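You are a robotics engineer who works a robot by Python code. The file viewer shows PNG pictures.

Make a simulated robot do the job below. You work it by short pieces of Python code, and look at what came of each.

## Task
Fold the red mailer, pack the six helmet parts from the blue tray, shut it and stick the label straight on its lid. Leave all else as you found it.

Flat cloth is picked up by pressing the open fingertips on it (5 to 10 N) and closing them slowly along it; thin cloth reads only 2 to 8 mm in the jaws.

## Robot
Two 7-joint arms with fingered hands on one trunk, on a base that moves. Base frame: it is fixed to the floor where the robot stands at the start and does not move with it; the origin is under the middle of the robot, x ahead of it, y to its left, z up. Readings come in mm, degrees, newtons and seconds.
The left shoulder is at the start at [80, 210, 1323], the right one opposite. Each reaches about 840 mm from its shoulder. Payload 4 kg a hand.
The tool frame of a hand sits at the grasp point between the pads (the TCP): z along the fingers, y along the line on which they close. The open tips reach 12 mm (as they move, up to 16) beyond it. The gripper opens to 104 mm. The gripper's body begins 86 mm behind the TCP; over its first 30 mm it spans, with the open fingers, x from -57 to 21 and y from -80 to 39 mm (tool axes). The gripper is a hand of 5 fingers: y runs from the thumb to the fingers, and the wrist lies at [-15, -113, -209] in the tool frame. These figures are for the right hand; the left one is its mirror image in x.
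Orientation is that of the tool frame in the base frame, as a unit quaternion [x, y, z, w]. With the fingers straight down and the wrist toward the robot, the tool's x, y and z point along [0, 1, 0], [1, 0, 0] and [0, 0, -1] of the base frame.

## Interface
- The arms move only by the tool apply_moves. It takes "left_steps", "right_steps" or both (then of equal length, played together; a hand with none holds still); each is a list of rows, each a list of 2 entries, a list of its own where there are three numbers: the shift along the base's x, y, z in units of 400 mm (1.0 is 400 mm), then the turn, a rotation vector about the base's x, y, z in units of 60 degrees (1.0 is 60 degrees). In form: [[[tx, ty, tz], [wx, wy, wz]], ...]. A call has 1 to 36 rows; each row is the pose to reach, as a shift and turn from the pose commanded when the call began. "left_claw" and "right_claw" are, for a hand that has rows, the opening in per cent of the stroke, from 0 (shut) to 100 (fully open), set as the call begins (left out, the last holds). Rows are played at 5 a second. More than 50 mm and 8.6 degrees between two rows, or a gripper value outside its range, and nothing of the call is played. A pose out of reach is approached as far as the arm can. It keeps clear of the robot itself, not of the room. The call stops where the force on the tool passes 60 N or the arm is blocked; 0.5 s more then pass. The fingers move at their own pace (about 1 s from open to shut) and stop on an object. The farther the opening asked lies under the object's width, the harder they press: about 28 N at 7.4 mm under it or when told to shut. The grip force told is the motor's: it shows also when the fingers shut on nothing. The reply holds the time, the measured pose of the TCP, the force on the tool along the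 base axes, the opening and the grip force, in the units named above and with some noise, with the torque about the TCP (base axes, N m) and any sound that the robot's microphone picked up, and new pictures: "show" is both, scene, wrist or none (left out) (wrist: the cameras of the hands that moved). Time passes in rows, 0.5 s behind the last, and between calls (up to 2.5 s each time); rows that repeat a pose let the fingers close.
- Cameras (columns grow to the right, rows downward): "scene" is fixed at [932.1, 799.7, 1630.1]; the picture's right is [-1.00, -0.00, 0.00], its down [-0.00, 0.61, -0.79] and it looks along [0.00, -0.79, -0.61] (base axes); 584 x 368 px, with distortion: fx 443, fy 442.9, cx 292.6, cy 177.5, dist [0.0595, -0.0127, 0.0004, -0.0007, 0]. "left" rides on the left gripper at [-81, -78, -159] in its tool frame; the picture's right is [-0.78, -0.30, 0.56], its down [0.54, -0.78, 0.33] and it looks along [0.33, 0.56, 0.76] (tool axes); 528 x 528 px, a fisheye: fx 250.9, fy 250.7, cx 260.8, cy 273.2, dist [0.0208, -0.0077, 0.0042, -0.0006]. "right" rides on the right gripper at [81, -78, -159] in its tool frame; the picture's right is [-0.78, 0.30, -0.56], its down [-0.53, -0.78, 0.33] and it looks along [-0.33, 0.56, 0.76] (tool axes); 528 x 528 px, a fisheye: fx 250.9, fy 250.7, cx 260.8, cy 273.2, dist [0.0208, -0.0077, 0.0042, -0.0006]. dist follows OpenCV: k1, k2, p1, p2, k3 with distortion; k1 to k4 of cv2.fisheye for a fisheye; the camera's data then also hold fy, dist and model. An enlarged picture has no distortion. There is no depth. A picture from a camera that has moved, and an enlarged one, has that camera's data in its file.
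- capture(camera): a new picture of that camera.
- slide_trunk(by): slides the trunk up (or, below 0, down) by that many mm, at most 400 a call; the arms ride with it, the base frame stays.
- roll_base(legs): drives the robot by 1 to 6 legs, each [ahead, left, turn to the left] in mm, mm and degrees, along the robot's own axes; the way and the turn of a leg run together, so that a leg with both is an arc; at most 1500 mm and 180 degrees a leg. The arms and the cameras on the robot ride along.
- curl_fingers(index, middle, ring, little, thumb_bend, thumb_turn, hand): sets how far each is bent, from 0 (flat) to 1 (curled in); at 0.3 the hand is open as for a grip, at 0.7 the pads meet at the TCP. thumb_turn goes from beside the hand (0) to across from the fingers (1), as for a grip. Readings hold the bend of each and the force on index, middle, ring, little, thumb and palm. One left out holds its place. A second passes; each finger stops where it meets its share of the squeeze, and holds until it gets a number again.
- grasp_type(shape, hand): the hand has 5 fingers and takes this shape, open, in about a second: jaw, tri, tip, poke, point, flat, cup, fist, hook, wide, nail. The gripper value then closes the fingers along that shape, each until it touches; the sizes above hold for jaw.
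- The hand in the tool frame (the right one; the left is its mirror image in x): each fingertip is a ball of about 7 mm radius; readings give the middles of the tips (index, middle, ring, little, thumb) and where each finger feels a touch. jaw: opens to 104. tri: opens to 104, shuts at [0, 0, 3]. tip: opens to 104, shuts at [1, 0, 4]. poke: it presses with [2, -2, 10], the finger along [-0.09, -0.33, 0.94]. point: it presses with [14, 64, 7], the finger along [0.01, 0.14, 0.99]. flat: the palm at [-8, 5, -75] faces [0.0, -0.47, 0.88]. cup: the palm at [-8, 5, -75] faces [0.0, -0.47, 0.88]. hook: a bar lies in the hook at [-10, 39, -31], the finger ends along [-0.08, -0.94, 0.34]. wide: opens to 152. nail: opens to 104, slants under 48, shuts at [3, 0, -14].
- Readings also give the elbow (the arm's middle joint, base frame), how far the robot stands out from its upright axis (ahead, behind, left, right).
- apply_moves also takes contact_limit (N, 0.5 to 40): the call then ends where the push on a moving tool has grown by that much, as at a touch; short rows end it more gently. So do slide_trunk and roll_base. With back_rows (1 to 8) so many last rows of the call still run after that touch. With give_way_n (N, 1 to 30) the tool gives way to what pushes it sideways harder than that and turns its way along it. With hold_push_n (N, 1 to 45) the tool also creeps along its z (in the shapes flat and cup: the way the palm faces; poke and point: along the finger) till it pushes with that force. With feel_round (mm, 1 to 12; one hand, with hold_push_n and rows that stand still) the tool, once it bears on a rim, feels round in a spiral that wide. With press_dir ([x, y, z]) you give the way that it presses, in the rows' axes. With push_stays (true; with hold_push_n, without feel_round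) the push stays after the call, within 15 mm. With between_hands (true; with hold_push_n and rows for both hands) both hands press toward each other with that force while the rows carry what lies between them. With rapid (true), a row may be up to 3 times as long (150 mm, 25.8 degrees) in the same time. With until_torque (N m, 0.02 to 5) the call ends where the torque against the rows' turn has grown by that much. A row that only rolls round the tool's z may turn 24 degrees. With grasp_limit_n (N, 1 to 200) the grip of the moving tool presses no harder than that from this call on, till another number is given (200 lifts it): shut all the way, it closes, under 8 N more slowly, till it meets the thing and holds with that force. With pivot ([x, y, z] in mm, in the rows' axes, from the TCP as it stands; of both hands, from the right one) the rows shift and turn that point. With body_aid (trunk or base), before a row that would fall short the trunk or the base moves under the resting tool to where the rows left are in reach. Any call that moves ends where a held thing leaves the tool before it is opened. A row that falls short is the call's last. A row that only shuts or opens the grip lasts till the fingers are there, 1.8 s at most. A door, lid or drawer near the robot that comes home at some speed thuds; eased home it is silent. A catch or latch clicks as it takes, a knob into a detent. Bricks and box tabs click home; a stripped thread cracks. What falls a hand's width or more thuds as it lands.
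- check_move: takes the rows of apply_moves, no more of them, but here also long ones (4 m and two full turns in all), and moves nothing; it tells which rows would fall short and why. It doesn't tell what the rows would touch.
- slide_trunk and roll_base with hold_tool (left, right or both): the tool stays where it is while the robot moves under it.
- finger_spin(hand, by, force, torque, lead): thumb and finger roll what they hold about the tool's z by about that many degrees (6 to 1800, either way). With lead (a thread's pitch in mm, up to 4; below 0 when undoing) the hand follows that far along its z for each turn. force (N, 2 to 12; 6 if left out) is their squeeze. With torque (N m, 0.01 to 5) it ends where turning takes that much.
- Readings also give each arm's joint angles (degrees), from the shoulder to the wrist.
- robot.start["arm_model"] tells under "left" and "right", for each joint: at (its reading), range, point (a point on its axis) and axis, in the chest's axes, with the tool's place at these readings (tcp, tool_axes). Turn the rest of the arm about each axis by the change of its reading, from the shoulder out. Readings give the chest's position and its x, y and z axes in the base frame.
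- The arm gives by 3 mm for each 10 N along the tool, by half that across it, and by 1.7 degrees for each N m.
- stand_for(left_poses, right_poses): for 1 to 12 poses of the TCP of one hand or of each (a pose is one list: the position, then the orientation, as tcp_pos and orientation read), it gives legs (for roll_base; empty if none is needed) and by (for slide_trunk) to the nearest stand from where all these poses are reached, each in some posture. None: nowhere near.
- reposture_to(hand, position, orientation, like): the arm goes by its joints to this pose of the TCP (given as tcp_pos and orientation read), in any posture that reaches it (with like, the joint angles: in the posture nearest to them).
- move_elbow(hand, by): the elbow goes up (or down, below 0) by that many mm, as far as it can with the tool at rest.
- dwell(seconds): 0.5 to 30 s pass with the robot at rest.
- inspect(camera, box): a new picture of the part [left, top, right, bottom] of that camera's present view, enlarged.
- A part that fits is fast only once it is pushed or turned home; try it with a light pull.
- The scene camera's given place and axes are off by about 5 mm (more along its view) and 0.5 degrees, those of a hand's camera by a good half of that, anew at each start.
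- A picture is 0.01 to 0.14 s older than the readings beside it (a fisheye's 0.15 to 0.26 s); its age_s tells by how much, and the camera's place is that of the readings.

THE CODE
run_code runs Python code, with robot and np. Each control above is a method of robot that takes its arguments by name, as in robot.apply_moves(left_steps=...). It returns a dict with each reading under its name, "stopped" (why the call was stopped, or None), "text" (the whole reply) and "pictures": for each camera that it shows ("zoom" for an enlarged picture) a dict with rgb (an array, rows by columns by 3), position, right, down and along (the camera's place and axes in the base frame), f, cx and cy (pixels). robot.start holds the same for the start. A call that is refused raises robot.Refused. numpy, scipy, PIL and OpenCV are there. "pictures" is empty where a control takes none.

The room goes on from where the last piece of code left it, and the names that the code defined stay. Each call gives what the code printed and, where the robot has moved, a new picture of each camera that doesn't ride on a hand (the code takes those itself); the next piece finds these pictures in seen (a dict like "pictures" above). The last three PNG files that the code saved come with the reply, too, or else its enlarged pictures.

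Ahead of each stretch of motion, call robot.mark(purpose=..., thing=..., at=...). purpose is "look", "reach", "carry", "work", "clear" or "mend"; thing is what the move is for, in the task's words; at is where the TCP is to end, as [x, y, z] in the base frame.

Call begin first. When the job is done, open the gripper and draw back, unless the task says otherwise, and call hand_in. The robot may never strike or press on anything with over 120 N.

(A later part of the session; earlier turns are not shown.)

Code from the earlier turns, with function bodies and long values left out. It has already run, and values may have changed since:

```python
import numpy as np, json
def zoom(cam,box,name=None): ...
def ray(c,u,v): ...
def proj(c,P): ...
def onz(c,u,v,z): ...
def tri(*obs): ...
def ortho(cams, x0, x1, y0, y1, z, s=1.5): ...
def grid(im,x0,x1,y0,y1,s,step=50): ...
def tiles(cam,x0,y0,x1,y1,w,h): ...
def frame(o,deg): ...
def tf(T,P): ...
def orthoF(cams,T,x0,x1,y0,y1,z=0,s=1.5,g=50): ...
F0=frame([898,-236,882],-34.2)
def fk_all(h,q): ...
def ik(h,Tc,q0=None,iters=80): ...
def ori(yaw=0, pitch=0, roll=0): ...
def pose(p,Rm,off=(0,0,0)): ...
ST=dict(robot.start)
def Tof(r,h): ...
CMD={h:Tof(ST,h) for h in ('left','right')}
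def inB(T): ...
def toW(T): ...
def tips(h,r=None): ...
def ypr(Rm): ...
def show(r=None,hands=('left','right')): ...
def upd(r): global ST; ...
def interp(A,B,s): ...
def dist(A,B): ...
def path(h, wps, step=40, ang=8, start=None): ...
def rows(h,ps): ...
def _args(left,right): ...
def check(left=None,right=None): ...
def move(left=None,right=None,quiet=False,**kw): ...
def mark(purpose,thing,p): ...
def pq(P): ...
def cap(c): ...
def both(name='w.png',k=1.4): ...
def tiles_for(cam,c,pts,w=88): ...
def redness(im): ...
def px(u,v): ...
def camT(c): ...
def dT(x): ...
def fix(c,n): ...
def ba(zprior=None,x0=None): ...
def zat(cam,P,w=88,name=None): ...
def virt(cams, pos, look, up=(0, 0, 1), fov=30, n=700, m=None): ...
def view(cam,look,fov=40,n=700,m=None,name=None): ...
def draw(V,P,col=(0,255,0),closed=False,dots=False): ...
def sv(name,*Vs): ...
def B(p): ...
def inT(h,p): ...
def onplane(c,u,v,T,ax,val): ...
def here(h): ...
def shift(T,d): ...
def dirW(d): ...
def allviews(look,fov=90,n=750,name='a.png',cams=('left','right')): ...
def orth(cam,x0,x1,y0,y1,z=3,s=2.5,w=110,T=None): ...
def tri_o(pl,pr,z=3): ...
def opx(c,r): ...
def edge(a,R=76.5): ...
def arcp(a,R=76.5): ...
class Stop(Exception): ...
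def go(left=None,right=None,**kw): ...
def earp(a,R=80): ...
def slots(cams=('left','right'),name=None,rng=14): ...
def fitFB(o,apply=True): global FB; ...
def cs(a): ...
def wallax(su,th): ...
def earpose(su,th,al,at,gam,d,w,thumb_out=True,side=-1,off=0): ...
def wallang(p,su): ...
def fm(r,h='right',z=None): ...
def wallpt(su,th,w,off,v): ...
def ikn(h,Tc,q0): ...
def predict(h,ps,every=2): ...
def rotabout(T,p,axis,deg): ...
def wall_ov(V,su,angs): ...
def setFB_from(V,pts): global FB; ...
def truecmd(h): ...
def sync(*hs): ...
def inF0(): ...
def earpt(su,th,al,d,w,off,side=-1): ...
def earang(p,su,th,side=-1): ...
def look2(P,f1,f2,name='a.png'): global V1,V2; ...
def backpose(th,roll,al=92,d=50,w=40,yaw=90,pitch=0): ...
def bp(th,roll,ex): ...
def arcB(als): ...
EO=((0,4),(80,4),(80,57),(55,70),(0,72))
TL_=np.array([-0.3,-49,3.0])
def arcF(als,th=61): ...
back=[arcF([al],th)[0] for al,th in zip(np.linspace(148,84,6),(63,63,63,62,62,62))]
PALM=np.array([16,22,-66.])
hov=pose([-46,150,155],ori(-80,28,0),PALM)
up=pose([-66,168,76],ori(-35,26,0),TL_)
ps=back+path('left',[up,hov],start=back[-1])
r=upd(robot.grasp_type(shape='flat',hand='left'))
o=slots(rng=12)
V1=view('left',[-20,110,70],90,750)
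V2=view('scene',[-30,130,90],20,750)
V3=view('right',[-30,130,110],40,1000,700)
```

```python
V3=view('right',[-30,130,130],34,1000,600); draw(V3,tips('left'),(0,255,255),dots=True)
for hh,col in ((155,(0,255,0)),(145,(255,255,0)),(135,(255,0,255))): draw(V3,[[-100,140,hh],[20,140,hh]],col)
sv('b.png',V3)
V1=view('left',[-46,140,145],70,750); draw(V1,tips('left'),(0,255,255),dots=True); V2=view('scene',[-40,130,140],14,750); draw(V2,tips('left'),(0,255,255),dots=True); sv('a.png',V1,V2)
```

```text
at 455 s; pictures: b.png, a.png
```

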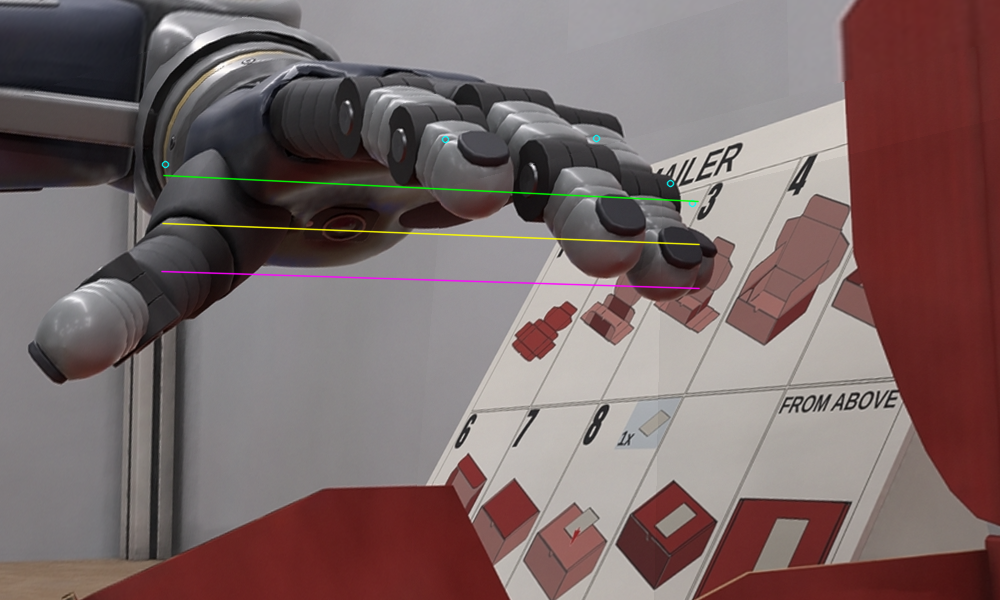

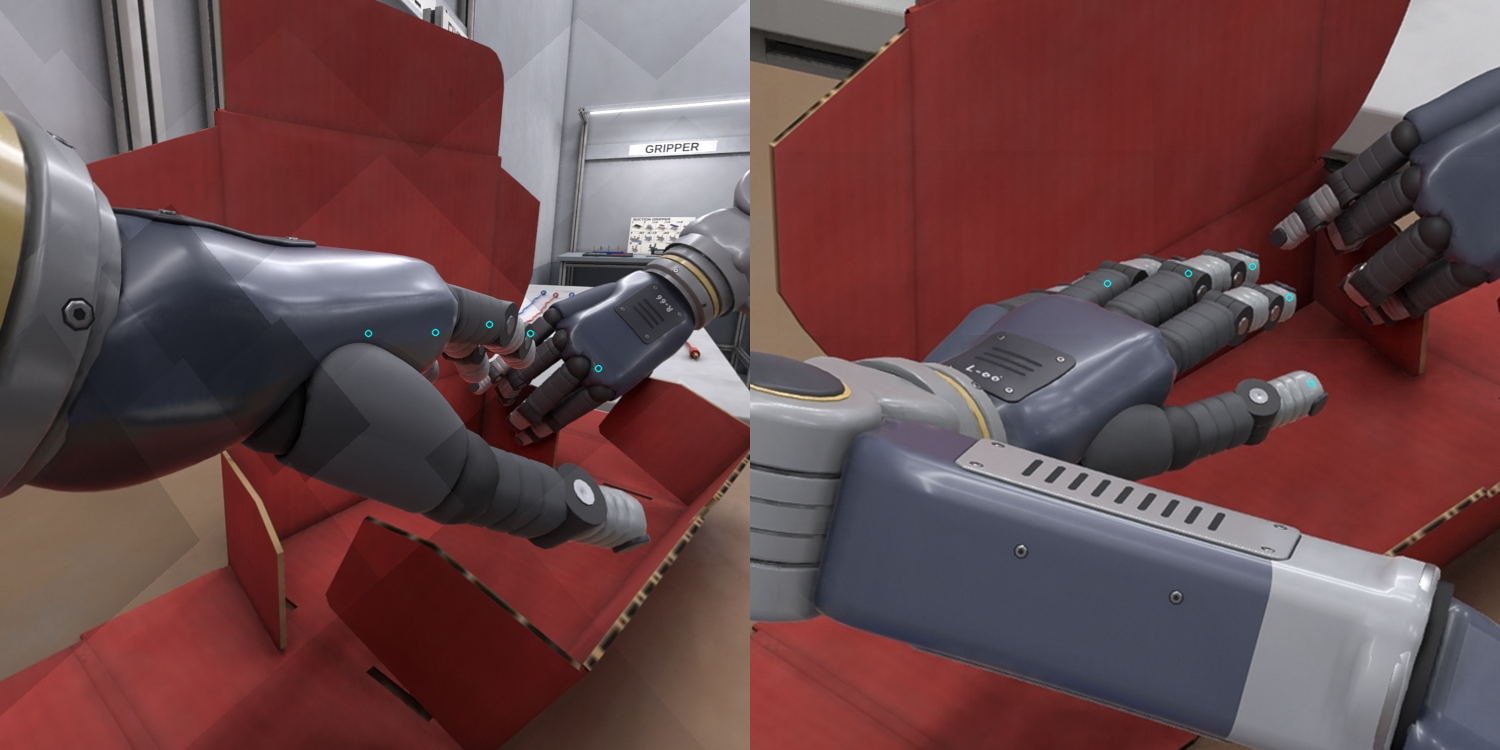

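```python
r=upd(robot.dwell(seconds=0.5)); print(r['left_fingertips'], r['left_bend']); print(tips('left'))
V3=view('right',[-30,130,130],34,1000,600); draw(V3,tips('left'),(0,255,255),dots=True)
for hh,col in ((155,(0,255,0)),(145,(255,255,0)),(135,(255,0,255))): draw(V3,[[-100,140,hh],[20,140,hh]],col)
sv('b.png',V3)
V1=view('left',[-46,140,145],70,750); draw(V1,tips('left'),(0,255,255),dots=True); V2=view('scene',[-40,130,140],14,750); draw(V2,tips('left'),(0,255,255),dots=True); sv('a.png',V1,V2)
```

```text
[[-11.9, 96.3, -25.1], [11.0, 105.6, -18.8], [33.2, 97.6, -24.2], [53.3, 73.3, -32.9], [-39.5, 56.0, -47.4]] [0.0, 0.0, 0.01, 0.03, 0.7, 0.0]
[[-59.2  60.5 153.1]
 [-34.6  53.5 152.3]
 [-14.5  66.9 153.8]
 [  0.9  95.6 150.5]
 [-94.4 101.  153.6]]
at 455 s; pictures: scene, b.png, a.png
```

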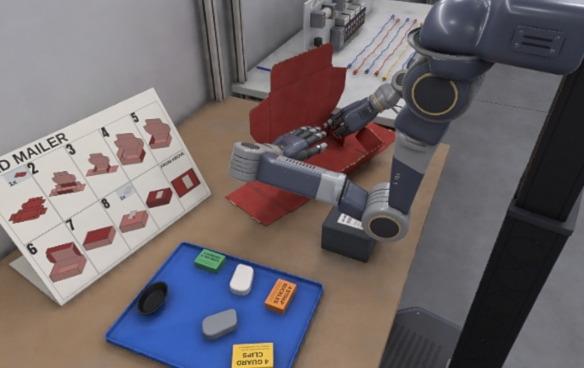

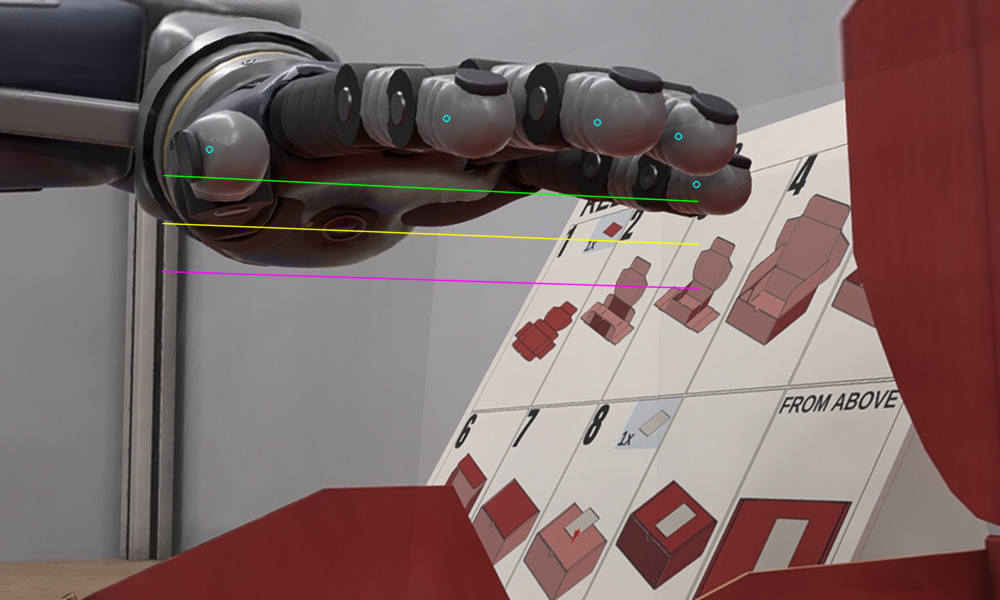

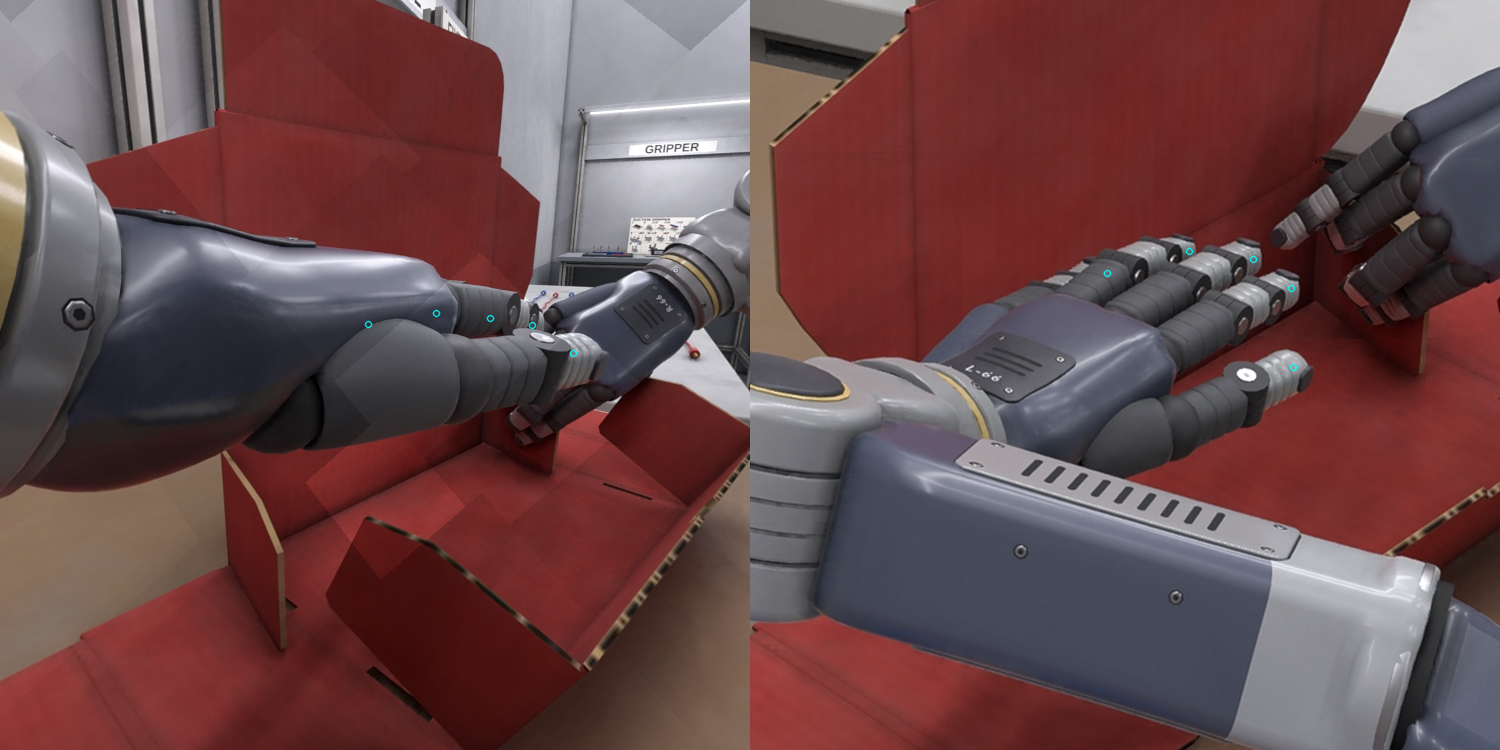

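```python
sync('left'); H=inB(CMD['left']); print(H[:3,3],ypr(H[:3,:3]))
H0=pose([-47.6,149.4,155],ori(-80,28,-1),PALM)
ps=[shift(H0,d) for d in ([0,-1,-25],[1,-2,-46],[5,-2,-56],[15,-2,-60],[27,-2,-64],[37,-2,-67.5])]
fin=shift(H0,[46,-2,-72])
mark('work','front wall of the mailer (bring it upright, hold both walls)',fin)
r=go(ps,None); show(r,['right'])
look2([-10,0,50],100,100)
for V in (V1,V2):
    wall_ov(V,-1,[80,90])
V3=view('scene',[-20,0,50],24,1100,750)
wall_ov(V3,-1,[80,90]); sv('a.png',V1,V2); sv('b.png',V3)
```

```text
[-61.  135.2  86.1] [-79.7  28.    0.9]
t 456.7 stopped: None []
  left tcp [-25.6 132.5  19.2] ypr [-80.3  27.6  -1.1] F [-1.1  0.4  0.9] gap 0.1 grip 0.1 ff [0.0, 0.1, 0.0, 0.0, 0.9, 0.0] q [3.5, 19.1, 12.0, 66.7, 58.7, -102.4, -100.1]
t 456.7 stopped: None []
  right tcp [  29.8 -114.4   36.4] ypr [ 94.   -0.  -44.2] F [ 0.5 -2.5 20.2] gap 0.0 grip 28.0 ff [17.7, 9.8, 2.0, 0.0, 30.4, 0.0] q [60.7, 76.9, -142.9, 105.9, -49.9, -21.8, 61.9]
at 457 s; pictures: scene, a.png, b.png
```

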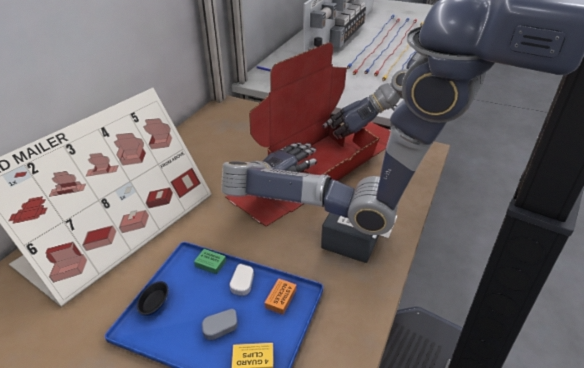

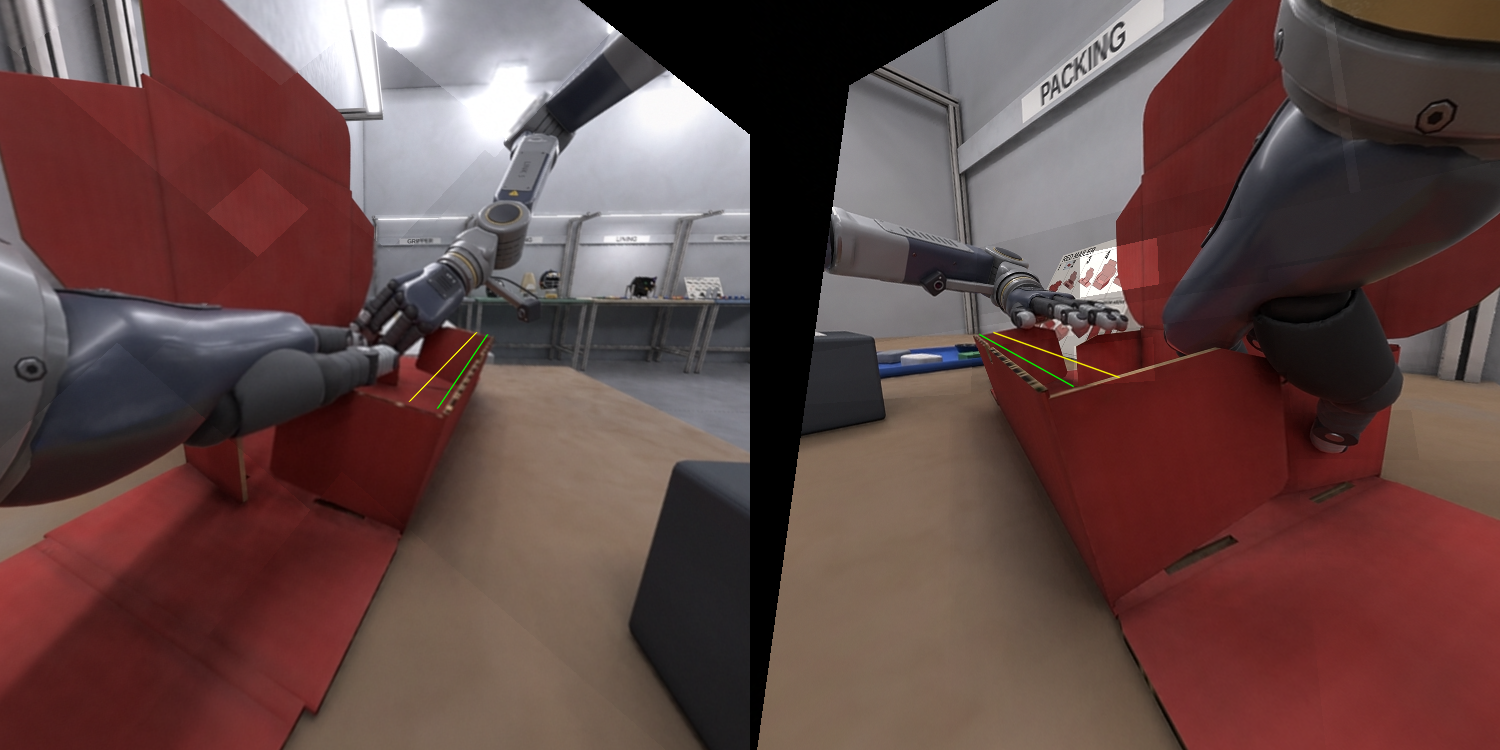

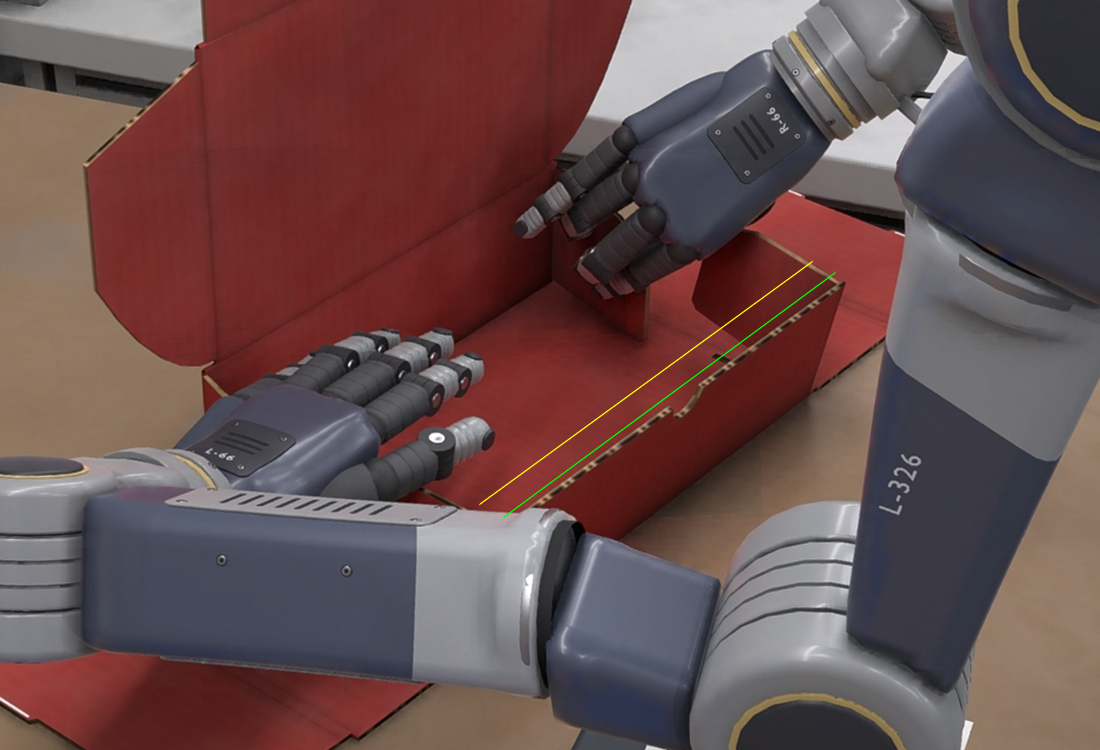

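```python
H=inB(CMD['left'])
ps=[shift(H,d) for d in ([5,0,-3],[10,0,-6],[15,0,-10])]
r=go(ps,None)
H=inB(CMD['left'])
r=go([H]*8,None,hold_push_n=20,press_dir=[0,0,-1],push_stays=True); show(r,['right']); print(r['left_touch'],r['left_wrist_torque']); print(tips('left'))
o=slots(rng=12); print([(x[0],float(x[1]),float(x[2]),x[3],x[4],x[5]) for x in o]); fitFB(o); print(inF0())
V1=view('left',[0,128,50],70,750); V2=view('right',[0,128,70],35,750)
V3=view('scene',[0,-110,40],13,1100,750)
for V in (V1,V2,V3):
    wall_ov(V,-1,[90])
for su,al in ((1,103),(-1,90)): draw(V3,[earpt(su,91,al,d,w,0,-1) for d,w in EO],(0,255,255))
sv('a.png',V1,V2); sv('b.png',V3)
```

```text
t 457.8 stopped: None []
  left tcp [-10.3 133.2  10.8] ypr [-80.3  27.5  -1.1] F [ 0.8 -0.6  2.8] gap 0.1 grip 0.0 ff [0.1, 0.1, 0.0, 0.0, 3.4, 0.1] q [3.7, 22.0, 11.7, 61.1, 57.8, -100.6, -102.1]
t 459.9 stopped: None []
  left tcp [ -9.3 134.5   8. ] ypr [-80.1  27.5  -1.9] F [ 0.9 -0.2 20.7] gap 0.1 grip 0.1 ff [0.0, 0.1, 0.1, 0.0, 20.4, 0.0] q [4.0, 22.8, 11.6, 59.3, 57.7, -100.3, -102.4]
t 459.9 stopped: None []
  right tcp [  29.7 -114.3   36.4] ypr [ 94.   -0.1 -44.3] F [ 1.6 -0.8 18. ] gap 0.0 grip 27.9 ff [17.9, 10.1, 2.3, 0.0, 29.6, 0.1] q [60.6, 76.8, -142.8, 105.7, -50.0, -21.7, 62.0]
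[None, None, None, None, [-30.4, 23.5, -58.9]] [0.48, 0.45, 0.03]
[[ -6.2  60.1  75.1]
 [ 18.2  53.1  73.1]
 [ 38.5  66.3  73.5]
 [ 55.8  94.6  73. ]
 [-42.1  99.4  77.6]]
[('right', 44.5, -125.0, 0.75, 0.25, 0.96)]
fit [0.8 0.3] 0.0
(array([-31.6, -27.1,  -3.5]), np.float64(-9.8))
at 460 s; pictures: scene, a.png, b.png
```

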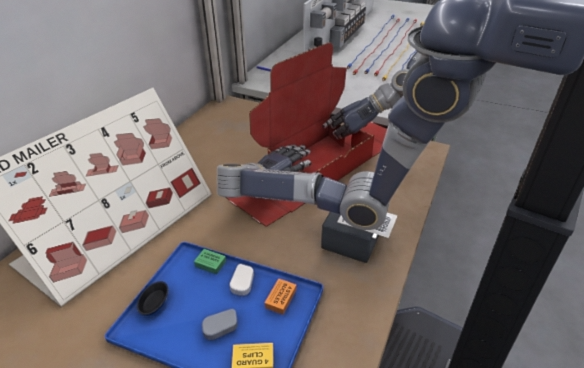

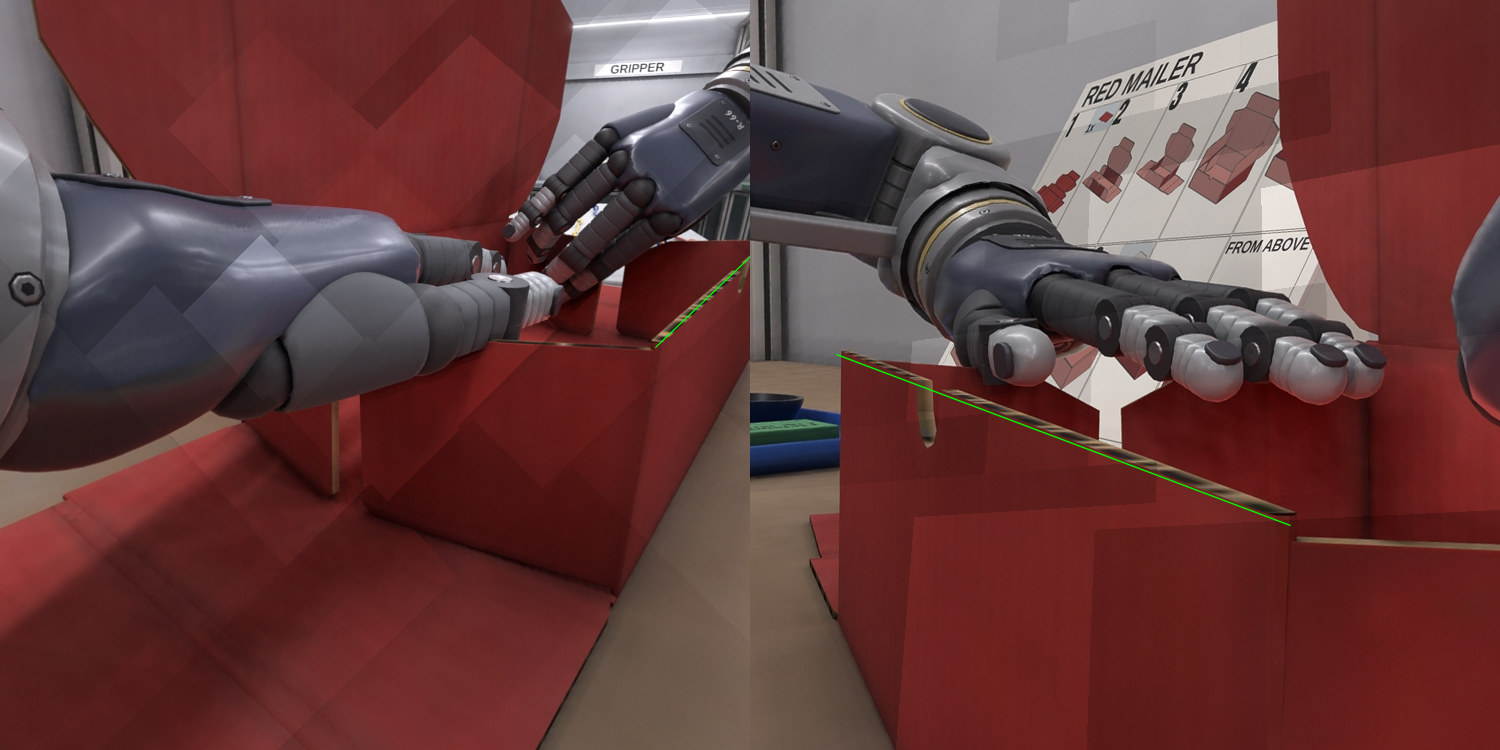

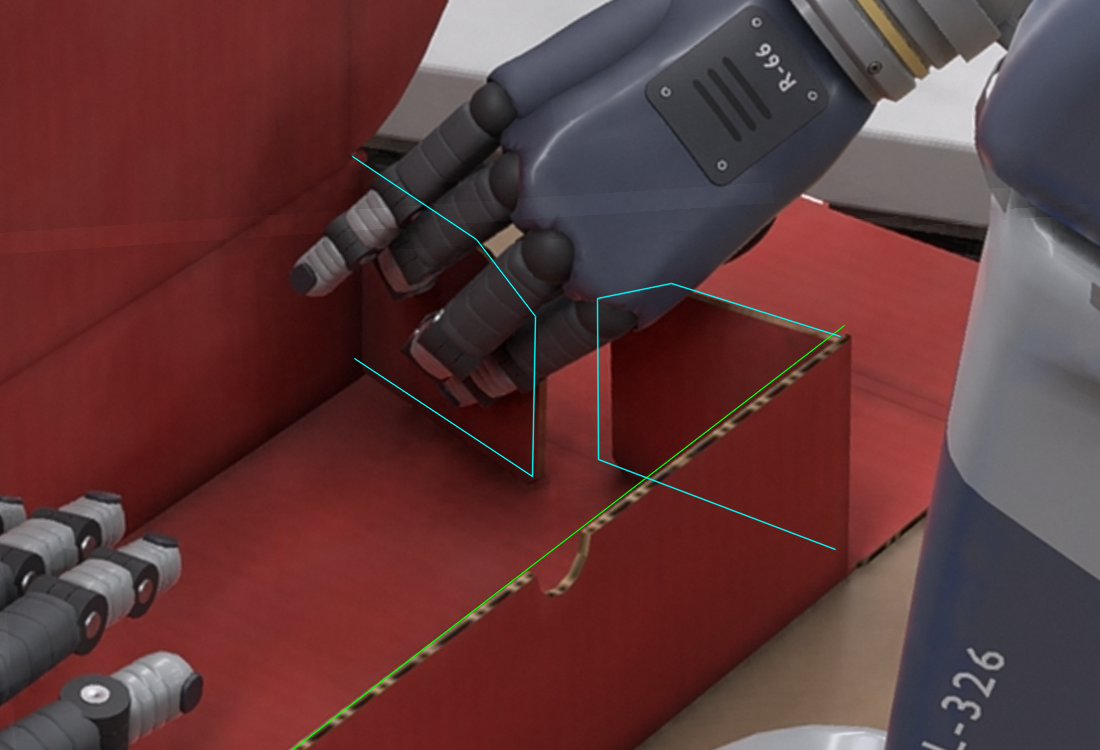

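```python
sync('left'); H=inB(CMD['left']); print(H[:3,3],ypr(H[:3,:3]))
ps=[rotabout(H,[-20,130,72],[0,1,0],a) for a in (1,2,3,3,3,3,3)]
r=go(ps,None,hold_push_n=24,press_dir=[0,0,-1],push_stays=True); show(r,['right']); print(r['left_touch'],r['left_wrist_torque']); print(tips('left'))
```

```text
[-11.8 132.8  -0.7] [-80.   27.9  -1.1]
t 461.8 stopped: None []
  left tcp [-12.4 132.9   7.1] ypr [-80.1  27.6  -3.6] F [ 3.6 -0.6 21.1] gap 0.1 grip 0.1 ff [0.1, 0.0, 0.1, 4.9, 17.2, 0.1] q [4.1, 23.1, 11.5, 58.7, 57.4, -100.9, -101.0]
t 461.8 stopped: None []
  right tcp [  28.9 -114.5   36.3] ypr [ 94.   -0.1 -44.3] F [ 2.  -0.7 17.5] gap 0.0 grip 28.2 ff [17.9, 10.0, 2.3, 0.1, 29.6, 0.0] q [60.6, 76.7, -142.8, 105.7, -50.0, -21.6, 62.0]
[None, None, None, [52.9, 42.6, -56.0], [-29.6, 23.1, -59.1]] [0.28, 0.23, -0.07]
[[ -7.3  59.   74.6]
 [ 17.1  51.9  71.9]
 [ 37.3  65.2  71.6]
 [ 54.4  92.9  71.1]
 [-42.1  98.7  77.6]]
at 462 s; pictures: scene
```

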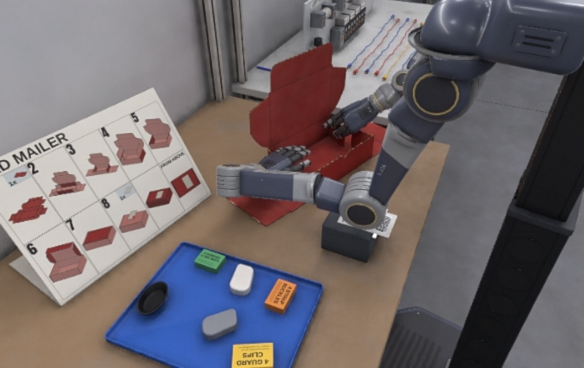

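```python
H=inB(CMD['left'])
ps=[shift(rotabout(H,[0,130,72],[0,1,0],a),[a,0,0]) for a in (0.8,1.6,1.6,1.6,1.6,1.6)]
r=go(ps,None,hold_push_n=26,press_dir=[0,0,-1],push_stays=True); print(r['left_wrist_torque'])
sync('right'); C=inB(CMD['right']); M=here('right'); print(C[:3,3],ypr(C[:3,:3]),tips('right'))
A=pose(M[:3,3]+[0,0,1],M[:3,:3])
ps=[A]+[rotabout(A,[84,-128,0],[0,0,1],a) for a in (4,8)]
ps=[A]+[pose(rotabout(A,[84,-128,0],[0,0,1],a)[:3,3],ori(94-a*0.4,0,-44)) for a in (3,6,9.5)]
print(ps[-1][:3,3])
mark('work','right back ear of the mailer (set it square)',ps[-1])
r=go(None,ps); show(r,['left']); print(tips('right'))
o=slots(rng=12); print([(x[0],float(x[1]),float(x[2]),x[3],x[4],x[5]) for x in o]); fitFB(o); print(inF0())
V1=view('left',[0,-128,40],30,750); V2=view('right',[0,-128,20],60,750)
for V in (V1,V2):
    for su,al in ((1,90),(-1,90)): draw(V,[earpt(su,91.5,al,d,w,0,-1) for d,w in EO],(0,255,255))
sv('a.png',V1,V2)
```

```text
t 463.6 stopped: None []
  left tcp [-13.6 134.1   5.5] ypr [-80.   27.4  -5.3] F [ 0.   0.  25.9] gap 0.1 grip 0.1 ff [0.0, 0.0, 0.0, 4.8, 21.0, 0.0] q [4.2, 23.8, 11.4, 57.4, 56.9, -101.2, -100.0]
[0.21, 0.16, -0.04]
[  26.9 -115.2   29.8] [ 92.8   1.5 -44. ] [[  27.4 -110.8   29. ]
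 [  37.  -113.3   40.2]
 [  47.1 -114.5   56. ]
 [  47.9  -72.1   73.8]
 [  30.4 -123.3   35.1]]
[  25.6 -124.8   30.8]
!! off right 7.5 1.2
t 464.9 stopped: None []
  right tcp [  26.5 -121.    37.1] ypr [ 91.8  -1.4 -44.2] F [ 4.6  7.2 15.5] gap 0.0 grip 28.3 ff [15.7, 11.3, 4.9, 0.0, 24.6, 0.0] q [60.5, 76.9, -143.4, 107.4, -43.0, -25.4, 56.7]
t 464.9 stopped: None []
  left tcp [-12.6 133.6   4.8] ypr [-80.2  27.4  -5.2] F [ 1.8 -0.2 27.7] gap 0.1 grip 0.0 ff [0.1, 0.0, 0.0, 6.6, 20.9, 0.0] q [4.1, 23.9, 11.3, 57.6, 56.9, -101.3, -99.7]
[[  25.3 -117.2   29.6]
 [  35.  -118.9   39.9]
 [  45.7 -118.8   56. ]
 [  48.   -79.    73.8]
 [  27.6 -129.8   36. ]]
[('right', 44.5, -125.0, -4.5, -1.5, 0.81)]
fit [-4.5 -1.5] 0.0
(array([-36.3, -27.8,  -3.5]), np.float64(-9.8))
at 465 s; pictures: scene, a.png
```

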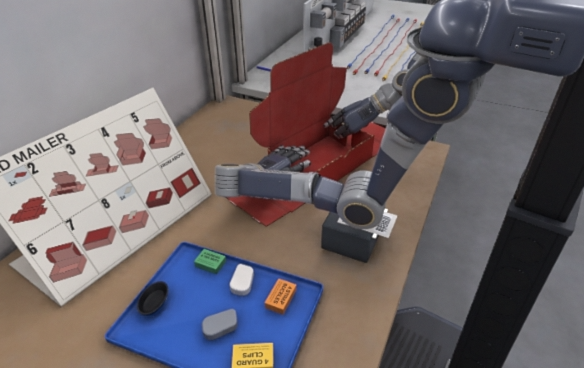

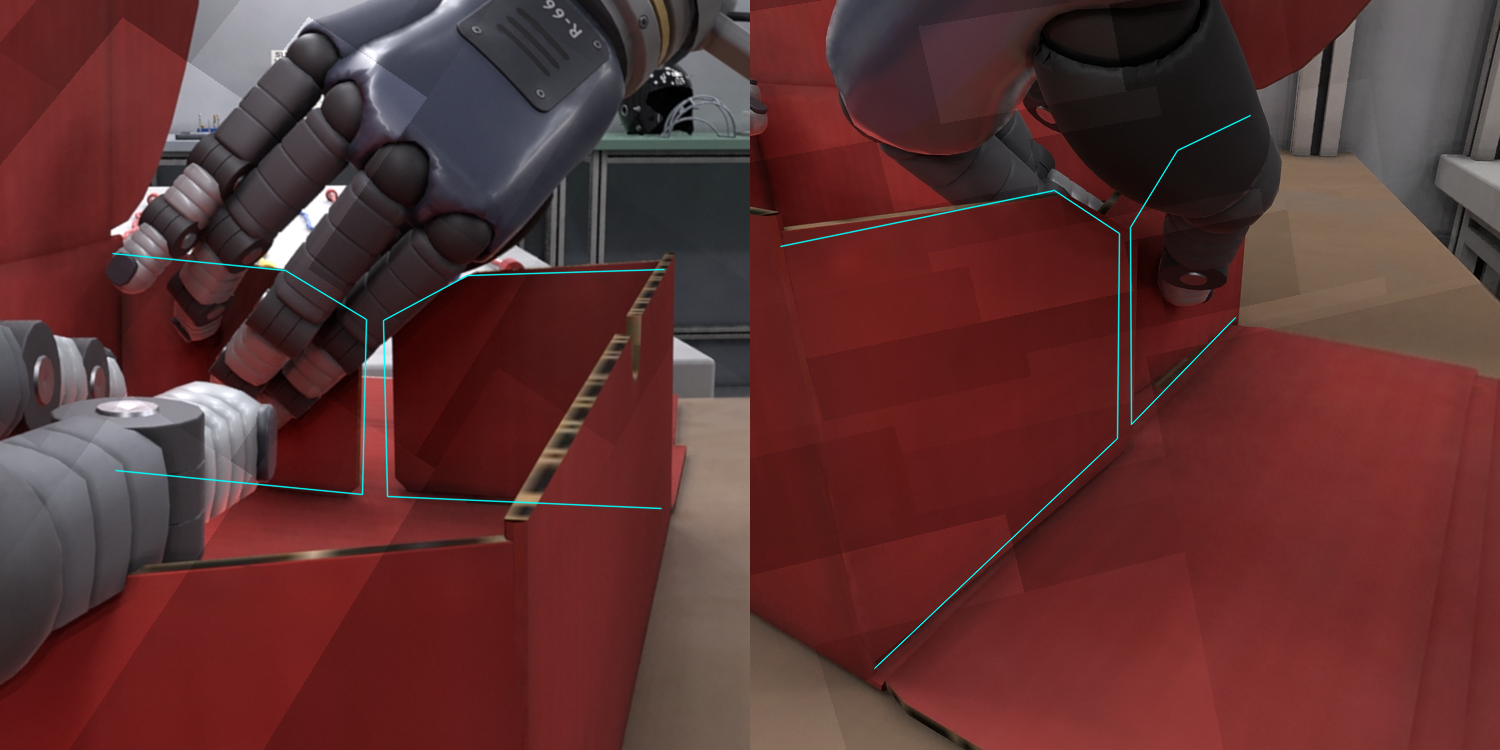

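```python
print(ST['left_bend'])
TR0=np.array([-0.3,-59.1,2.3])
def SH(s,h,u=0,side=-1): return np.array([u,side*(131+s),h])
def flap_pt(phi,r,off):
    c,s=cs(phi); return np.array([r*c+off*s,1.5+r*s-off*c])
def inner_pt(phi,psi,l,off):
    p=flap_pt(phi,76,0); c,s=cs(phi+psi/2); p=p+6*np.array([c,s]); c,s=cs(phi+psi); return p+l*np.array([c,s])+off*np.array([s,-c])
C=inB(CMD['right']); A=shift(C,[2,-1.5,6.5])
ps=path('right',[A,pose([16,-127,100],ori(90,3,-34)),pose([10,-262,85],ori(90,25,-20),TR0),pose([10,-305,25],ori(90,45,-10),TR0),pose([10,-300,-16],ori(90,45,-10),TR0)])
lift=[pose(SH(*flap_pt(ph,147,12),10),ori(90,45,-10),TR0) for ph in range(10,91,10)]
over=[pose(SH(*inner_pt(90,ps_,58,9),8),ori(90,45-ps_/3,-10),TR0) for ps_ in range(15,91,15)]
print(len(ps)); check(None,ps+lift+over); predict('right',ps+lift+over,3)
```

```text
[0.0, 0.0, 0.01, 0.0, 0.71, 0.0]
12
every row is in reach
right fingertips at the last pose, as now bent (base frame): [[846.0, -244.0, 983.0], [855.0, -254.0, 985.0], [867.0, -268.0, 991.0], [900.0, -250.0, 1015.0], [842.0, -257.0, 982.0]]
2 [  63.   93. -137.  116.  -33.  -12.   65.] elbow [-140. -471.  474.] wrist [ -85. -251.  277.] 0.0
5 [  90.   77. -121.  101.  -37.   39.   57.] elbow [-273. -518.  386.] wrist [ -47. -366.  259.] 0.0
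8 [  87.   66. -117.   69.  -25.   77.   46.] elbow [-263. -499.  330.] wrist [  -7. -465.  176.] 0.0
11 [  77.   56. -115.   45.  -22.   92.   39.] elbow [-227. -467.  286.] wrist [   5. -488.   96.] 0.0
14 [  84.   65. -115.   69.  -21.   80.   50.] elbow [-253. -495.  325.] wrist [   5. -452.  177.] 0.0
17 [  85.   70. -113.   84.  -19.   70.   58.] elbow [-254. -505.  348.] wrist [   5. -403.  235.] 0.0
20 [  80.   70. -111.   94.  -20.   56.   63.] elbow [-229. -498.  349.] wrist [   5. -331.  261.] 0.0
23 [  66.   78. -116.  102.  -26.   31.   74.] elbow [-161. -481.  393.] wrist [  -5. -247.  287.] 0.0
26 [  47.   88. -126.  102.  -28.   10.   87.] elbow [ -78. -416.  449.] wrist [ -11. -176.  281.] 0.0
at 465 s; pictures: scene
```

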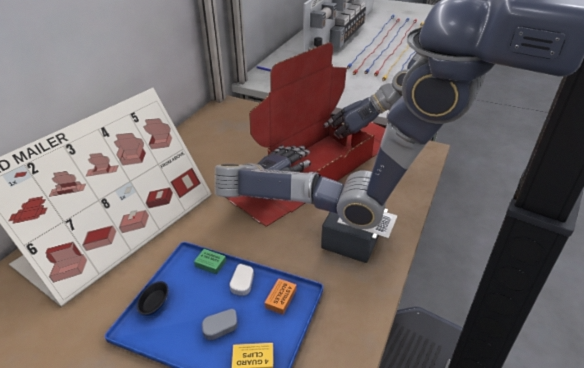

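```python
r=go(None,[interp(C,A,0.5),A]); print(tips('right'))
hov=pose([10,-308,25],ori(90,45,-10),TR0)
mark('reach','right side flap of the mailer',hov)
ps=[A,A,A]+path('right',[pose([16,-125,100],ori(90,3,-34)),pose([10,-262,85],ori(90,25,-20),TR0),hov])
r=go(None,ps,right_claw=100); show(r,['left']); print(tips('right'))
o=slots(rng=12); print([(x[0],float(x[1]),float(x[2]),x[3],x[4],x[5]) for x in o]); fitFB(o); print(inF0())
V1=view('left',[20,-128,80],50,750); V2=view('right',[10,-220,20],80,750)
RF_=[[84,-131,3],[84,-207,3],[81,-213,3],[78,-287,3],[-78,-287,3],[-81,-213,3],[-84,-207,3],[-84,-131,3]]
for V in (V1,V2):
    for su,al in ((1,90),(-1,90)): draw(V,[earpt(su,91,al,d,w,0,-1) for d,w in EO],(0,255,255))
    draw(V,RF_,(0,255,0)); draw(V,[B(tf(F0,[u,-277+0.172*u,-3.5])) for u in (-200,150)],(255,255,0))
    draw(V,[[82.5,-120,77.5],[82.5,-120,241]],(255,0,255))
sv('a.png',V1,V2)
```

```text
t 465.8 stopped: None []
  right tcp [  31.7 -124.6   37.6] ypr [ 91.9  -1.5 -43.4] F [0.5 4.  0.7] gap 0.0 grip 28.1 ff [13.4, 8.6, 6.3, 0.0, 24.6, 0.0] q [60.7, 77.9, -143.3, 107.7, -42.4, -24.4, 56.9]
[[  29.3 -121.5   30.4]
 [  43.3 -121.9   43.1]
 [  51.8 -121.8   56.8]
 [  53.5  -82.5   74. ]
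 [  34.  -133.3   36.6]]
t 470.8 stopped: None []
  right tcp [   1.7 -268.6   67.6] ypr [ 91.3  44.2 -10.3] F [-0.6  0.1  1. ] gap 101.2 grip 0.0 ff [0.0, 0.0, 0.0, 0.0, 0.0, 0.1] q [80.3, 63.0, -117.7, 53.7, -19.3, 89.4, 42.1]
t 470.8 stopped: None []
  left tcp [ -8.7 134.9   5.6] ypr [-80.   27.4  -4.9] F [-1.6 -0.7 26. ] gap 0.1 grip 0.2 ff [0.1, 0.1, 0.0, 5.0, 20.3, 0.0] q [4.2, 23.6, 11.4, 57.4, 57.0, -101.0, -100.6]
[[ -12.1 -225.   104. ]
 [   5.1 -223.4  107.2]
 [  20.2 -226.2  113.6]
 [  34.9 -241.2  125.3]
 [  10.2 -309.7   25.3]]
[]
fit [-0.  0.] 0.0
(array([-36.3, -27.8,  -3.5]), np.float64(-9.8))
at 471 s; pictures: scene, a.png
```

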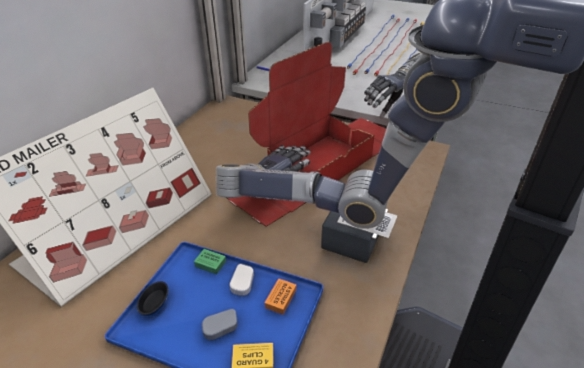

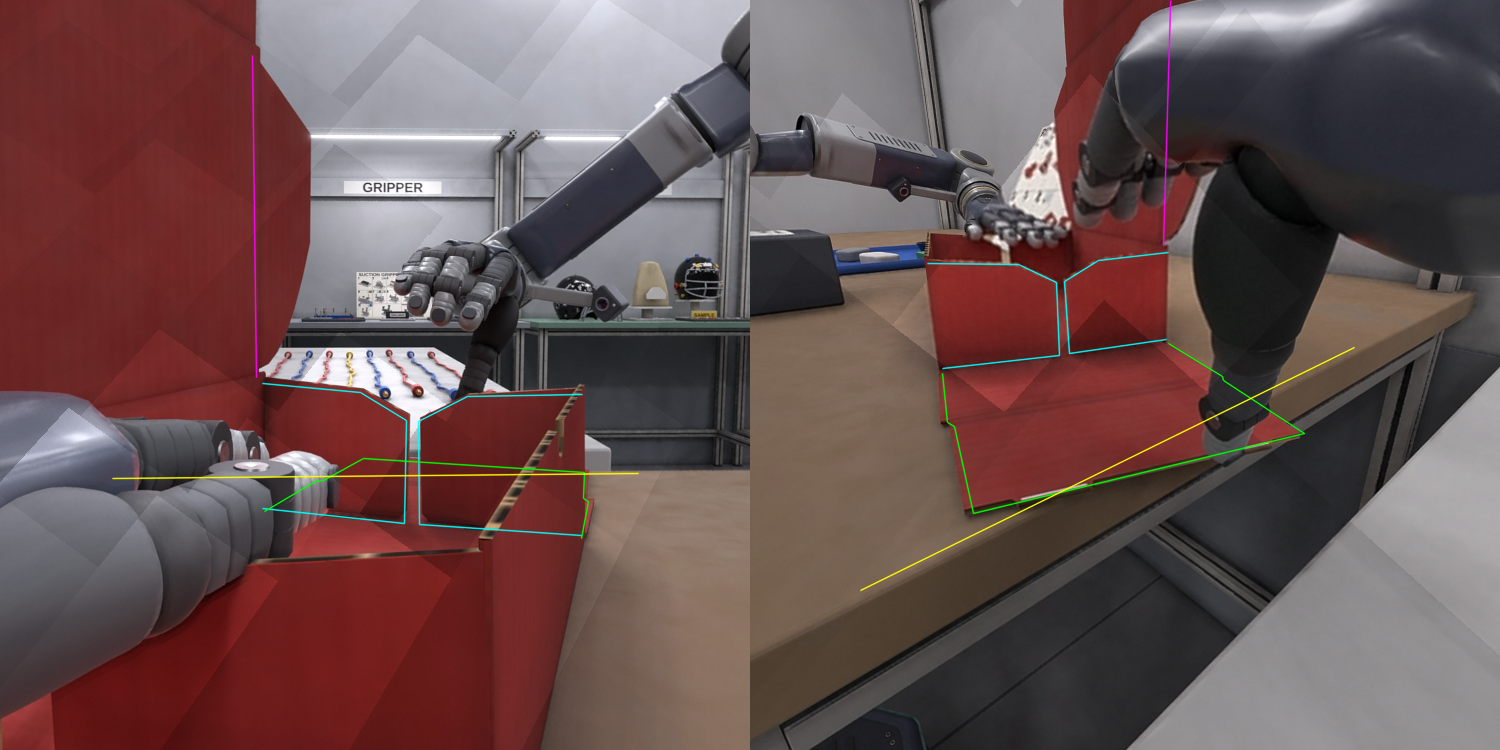

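```python
V2=view('right',[10,-275,0],45,900,600); draw(V2,RF_,(0,255,0))
for dv,col in ((0,(255,255,0)),(-10,(0,255,255)),(-20,(255,0,255))): draw(V2,[B(tf(F0,[u,-277+dv+0.172*u,-3.5])) for u in (-200,150)],col)
sv('a.png',V2)
V1=view('left',[82,-150,150],32,750); V3=view('scene',[82,-60,150],22,750)
for V in (V1,V3):
    for du,col in ((0,(0,255,0)),):
        draw(V,[[82.5,-120,77.5],[82.5,-120,241],[82.5,120,241],[82.5,120,77.5]],col); draw(V,[[82.5,-185,140],[82.5,-185,215]],col)
sv('b.png',V1,V3)
```

```text
at 471 s; pictures: a.png, b.png
```

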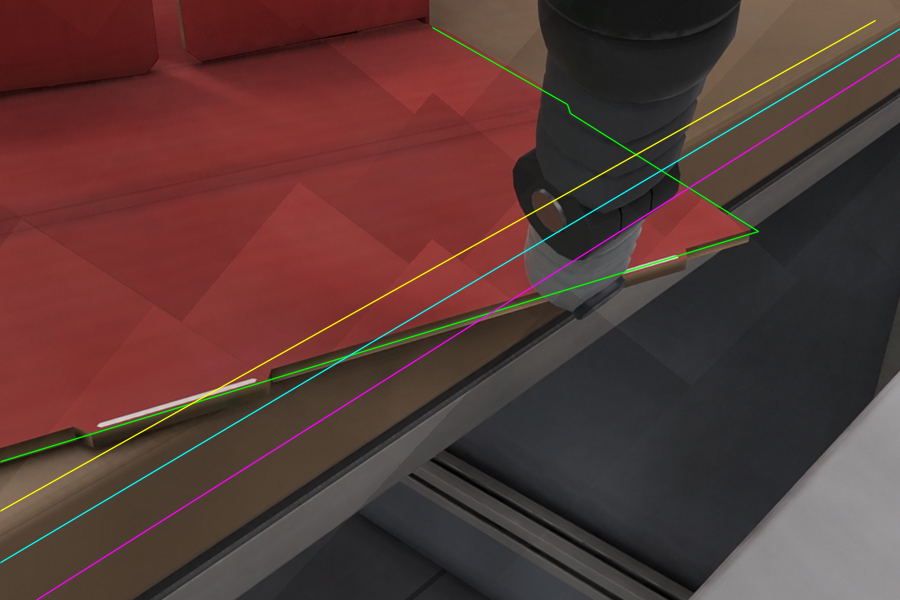

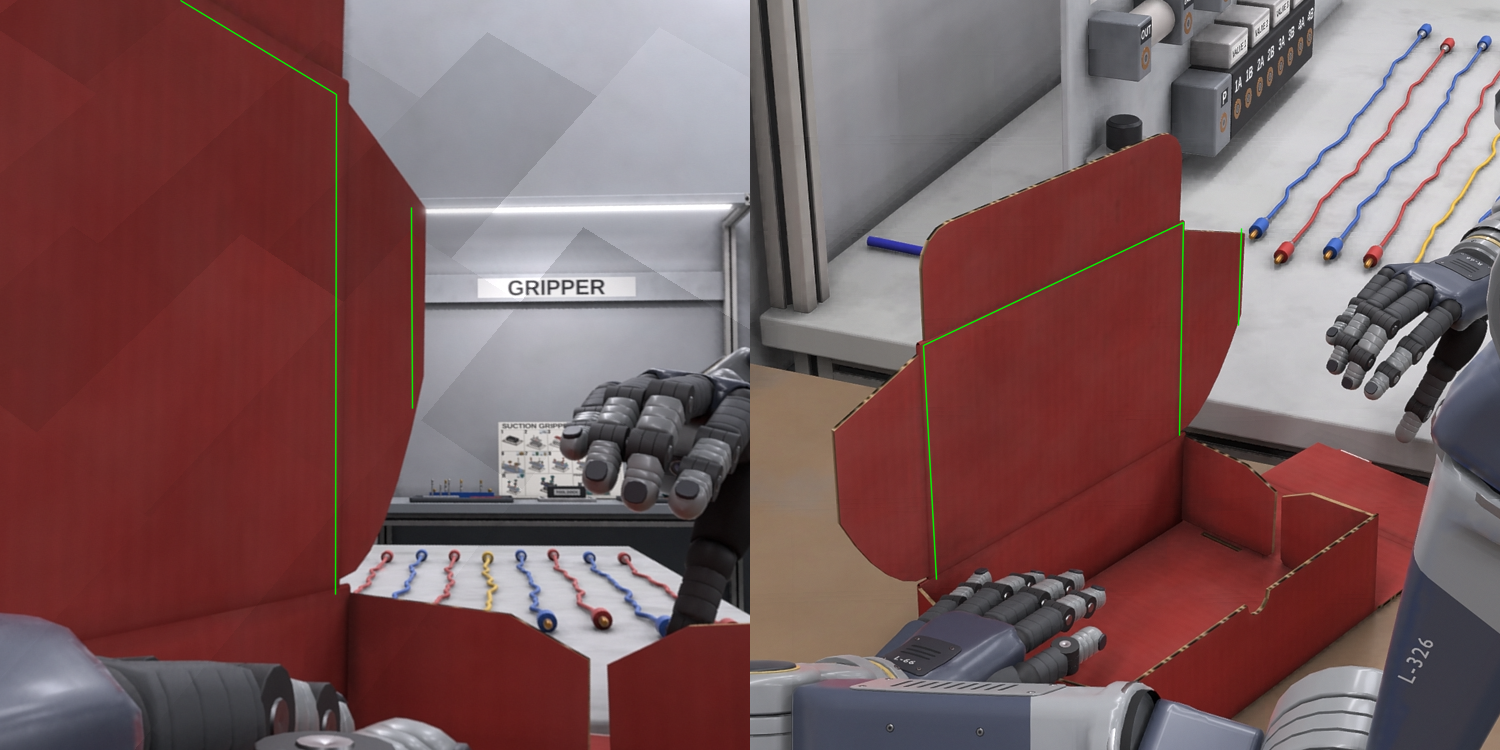

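```python
sync('left'); H=inB(CMD['left'])
ps=[rotabout(H,[-35,130,72],[0,1,0],a) for a in (-0.6,-1.1,-1.1,-1.1)]
mark('work','back wall of the mailer (let it lean out a little)',ps[-1])
r=go(ps,None,hold_push_n=26,press_dir=[0,0,-1],push_stays=True)
RT=ori(90,45,-10)
pre=[(pose([11,-304,-15],RT,TR0),22),(pose([12,-285,-18],RT,TR0),12)]
mark('reach','right side flap of the mailer',pre[-1][0])
r=go(None,path('right',pre)); print(tips('right')[4])
assert np.linalg.norm(r['right_ft_force'])<3
lift=[pose([12,-284,-4],RT,TR0)]+[pose(SH(*flap_pt(ph,rr,11),11),RT,TR0) for ph,rr in ((8,148),(18,143),(29,140),(40,140),(50,140))]
mark('work','right side flap of the mailer (raise and crease it)',pose(SH(*inner_pt(90,85,58,9),8),ori(90,15,-10),TR0))
r=go(None,lift); show(r,['left']); print(tips('right')[4])
V1=view('scene',[0,-150,60],16,750); V2=view('right',[0,-170,50],80,750)
def flap_ov(V,phi,psi,side=-1,col=(0,255,0)):
    a=flap_pt(phi,76,0); b=inner_pt(phi,psi,0,0); c=inner_pt(phi,psi,74,0)
    draw(V,[SH(0,1.5,84,side),SH(*a,84,side),SH(*b,81,side),SH(*c,78,side),SH(*c,-78,side),SH(*b,-81,side),SH(*a,-84,side),SH(0,1.5,-84,side)],col)
for V in (V1,V2): flap_ov(V,51,0)
sv('a.png',V1,V2)
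```

```text
t 472.1 stopped: None []
  left tcp [ -8.1 134.9   5.4] ypr [-79.9  27.3  -4.7] F [-1.8  0.1 26.4] gap 0.1 grip 0.1 ff [0.1, 0.0, 0.1, 2.6, 23.2, 0.0] q [4.2, 23.8, 11.4, 57.3, 56.9, -100.9, -100.6]
t 473.4 stopped: None []
  right tcp [   5.3 -246.2   25.3] ypr [ 91.2  44.3 -10.3] F [-0.8 -0.2 -0.1] gap 101.2 grip 0.0 ff [0.1, 0.0, 0.0, 0.0, 0.1, 0.0] q [75.5, 56.9, -117.5, 46.4, -20.4, 88.9, 38.2]
[  13.7 -287.3  -17. ]
t 475.1 stopped: None []
  right tcp [   0.7 -189.4  145.7] ypr [ 91.3  44.  -10.3] F [ 0.9 -1.8 -0.5] gap 96.3 grip 0.1 ff [0.0, 0.0, 0.1, 0.0, 1.5, 0.0] q [84.3, 69.6, -115.5, 79.8, -18.8, 72.1, 53.6]
t 475.1 stopped: None []
  left tcp [ -7.8 135.8   6. ] ypr [-80.2  27.6  -3.6] F [-2.7  2.2 27.2] gap 0.1 grip 0.1 ff [0.0, 0.0, 0.0, 10.4, 16.2, 0.1] q [4.3, 23.3, 11.6, 57.9, 57.4, -100.8, -101.6]
[   8.6 -229.7  104.4]
at 486 s; pictures: scene, a.png
```

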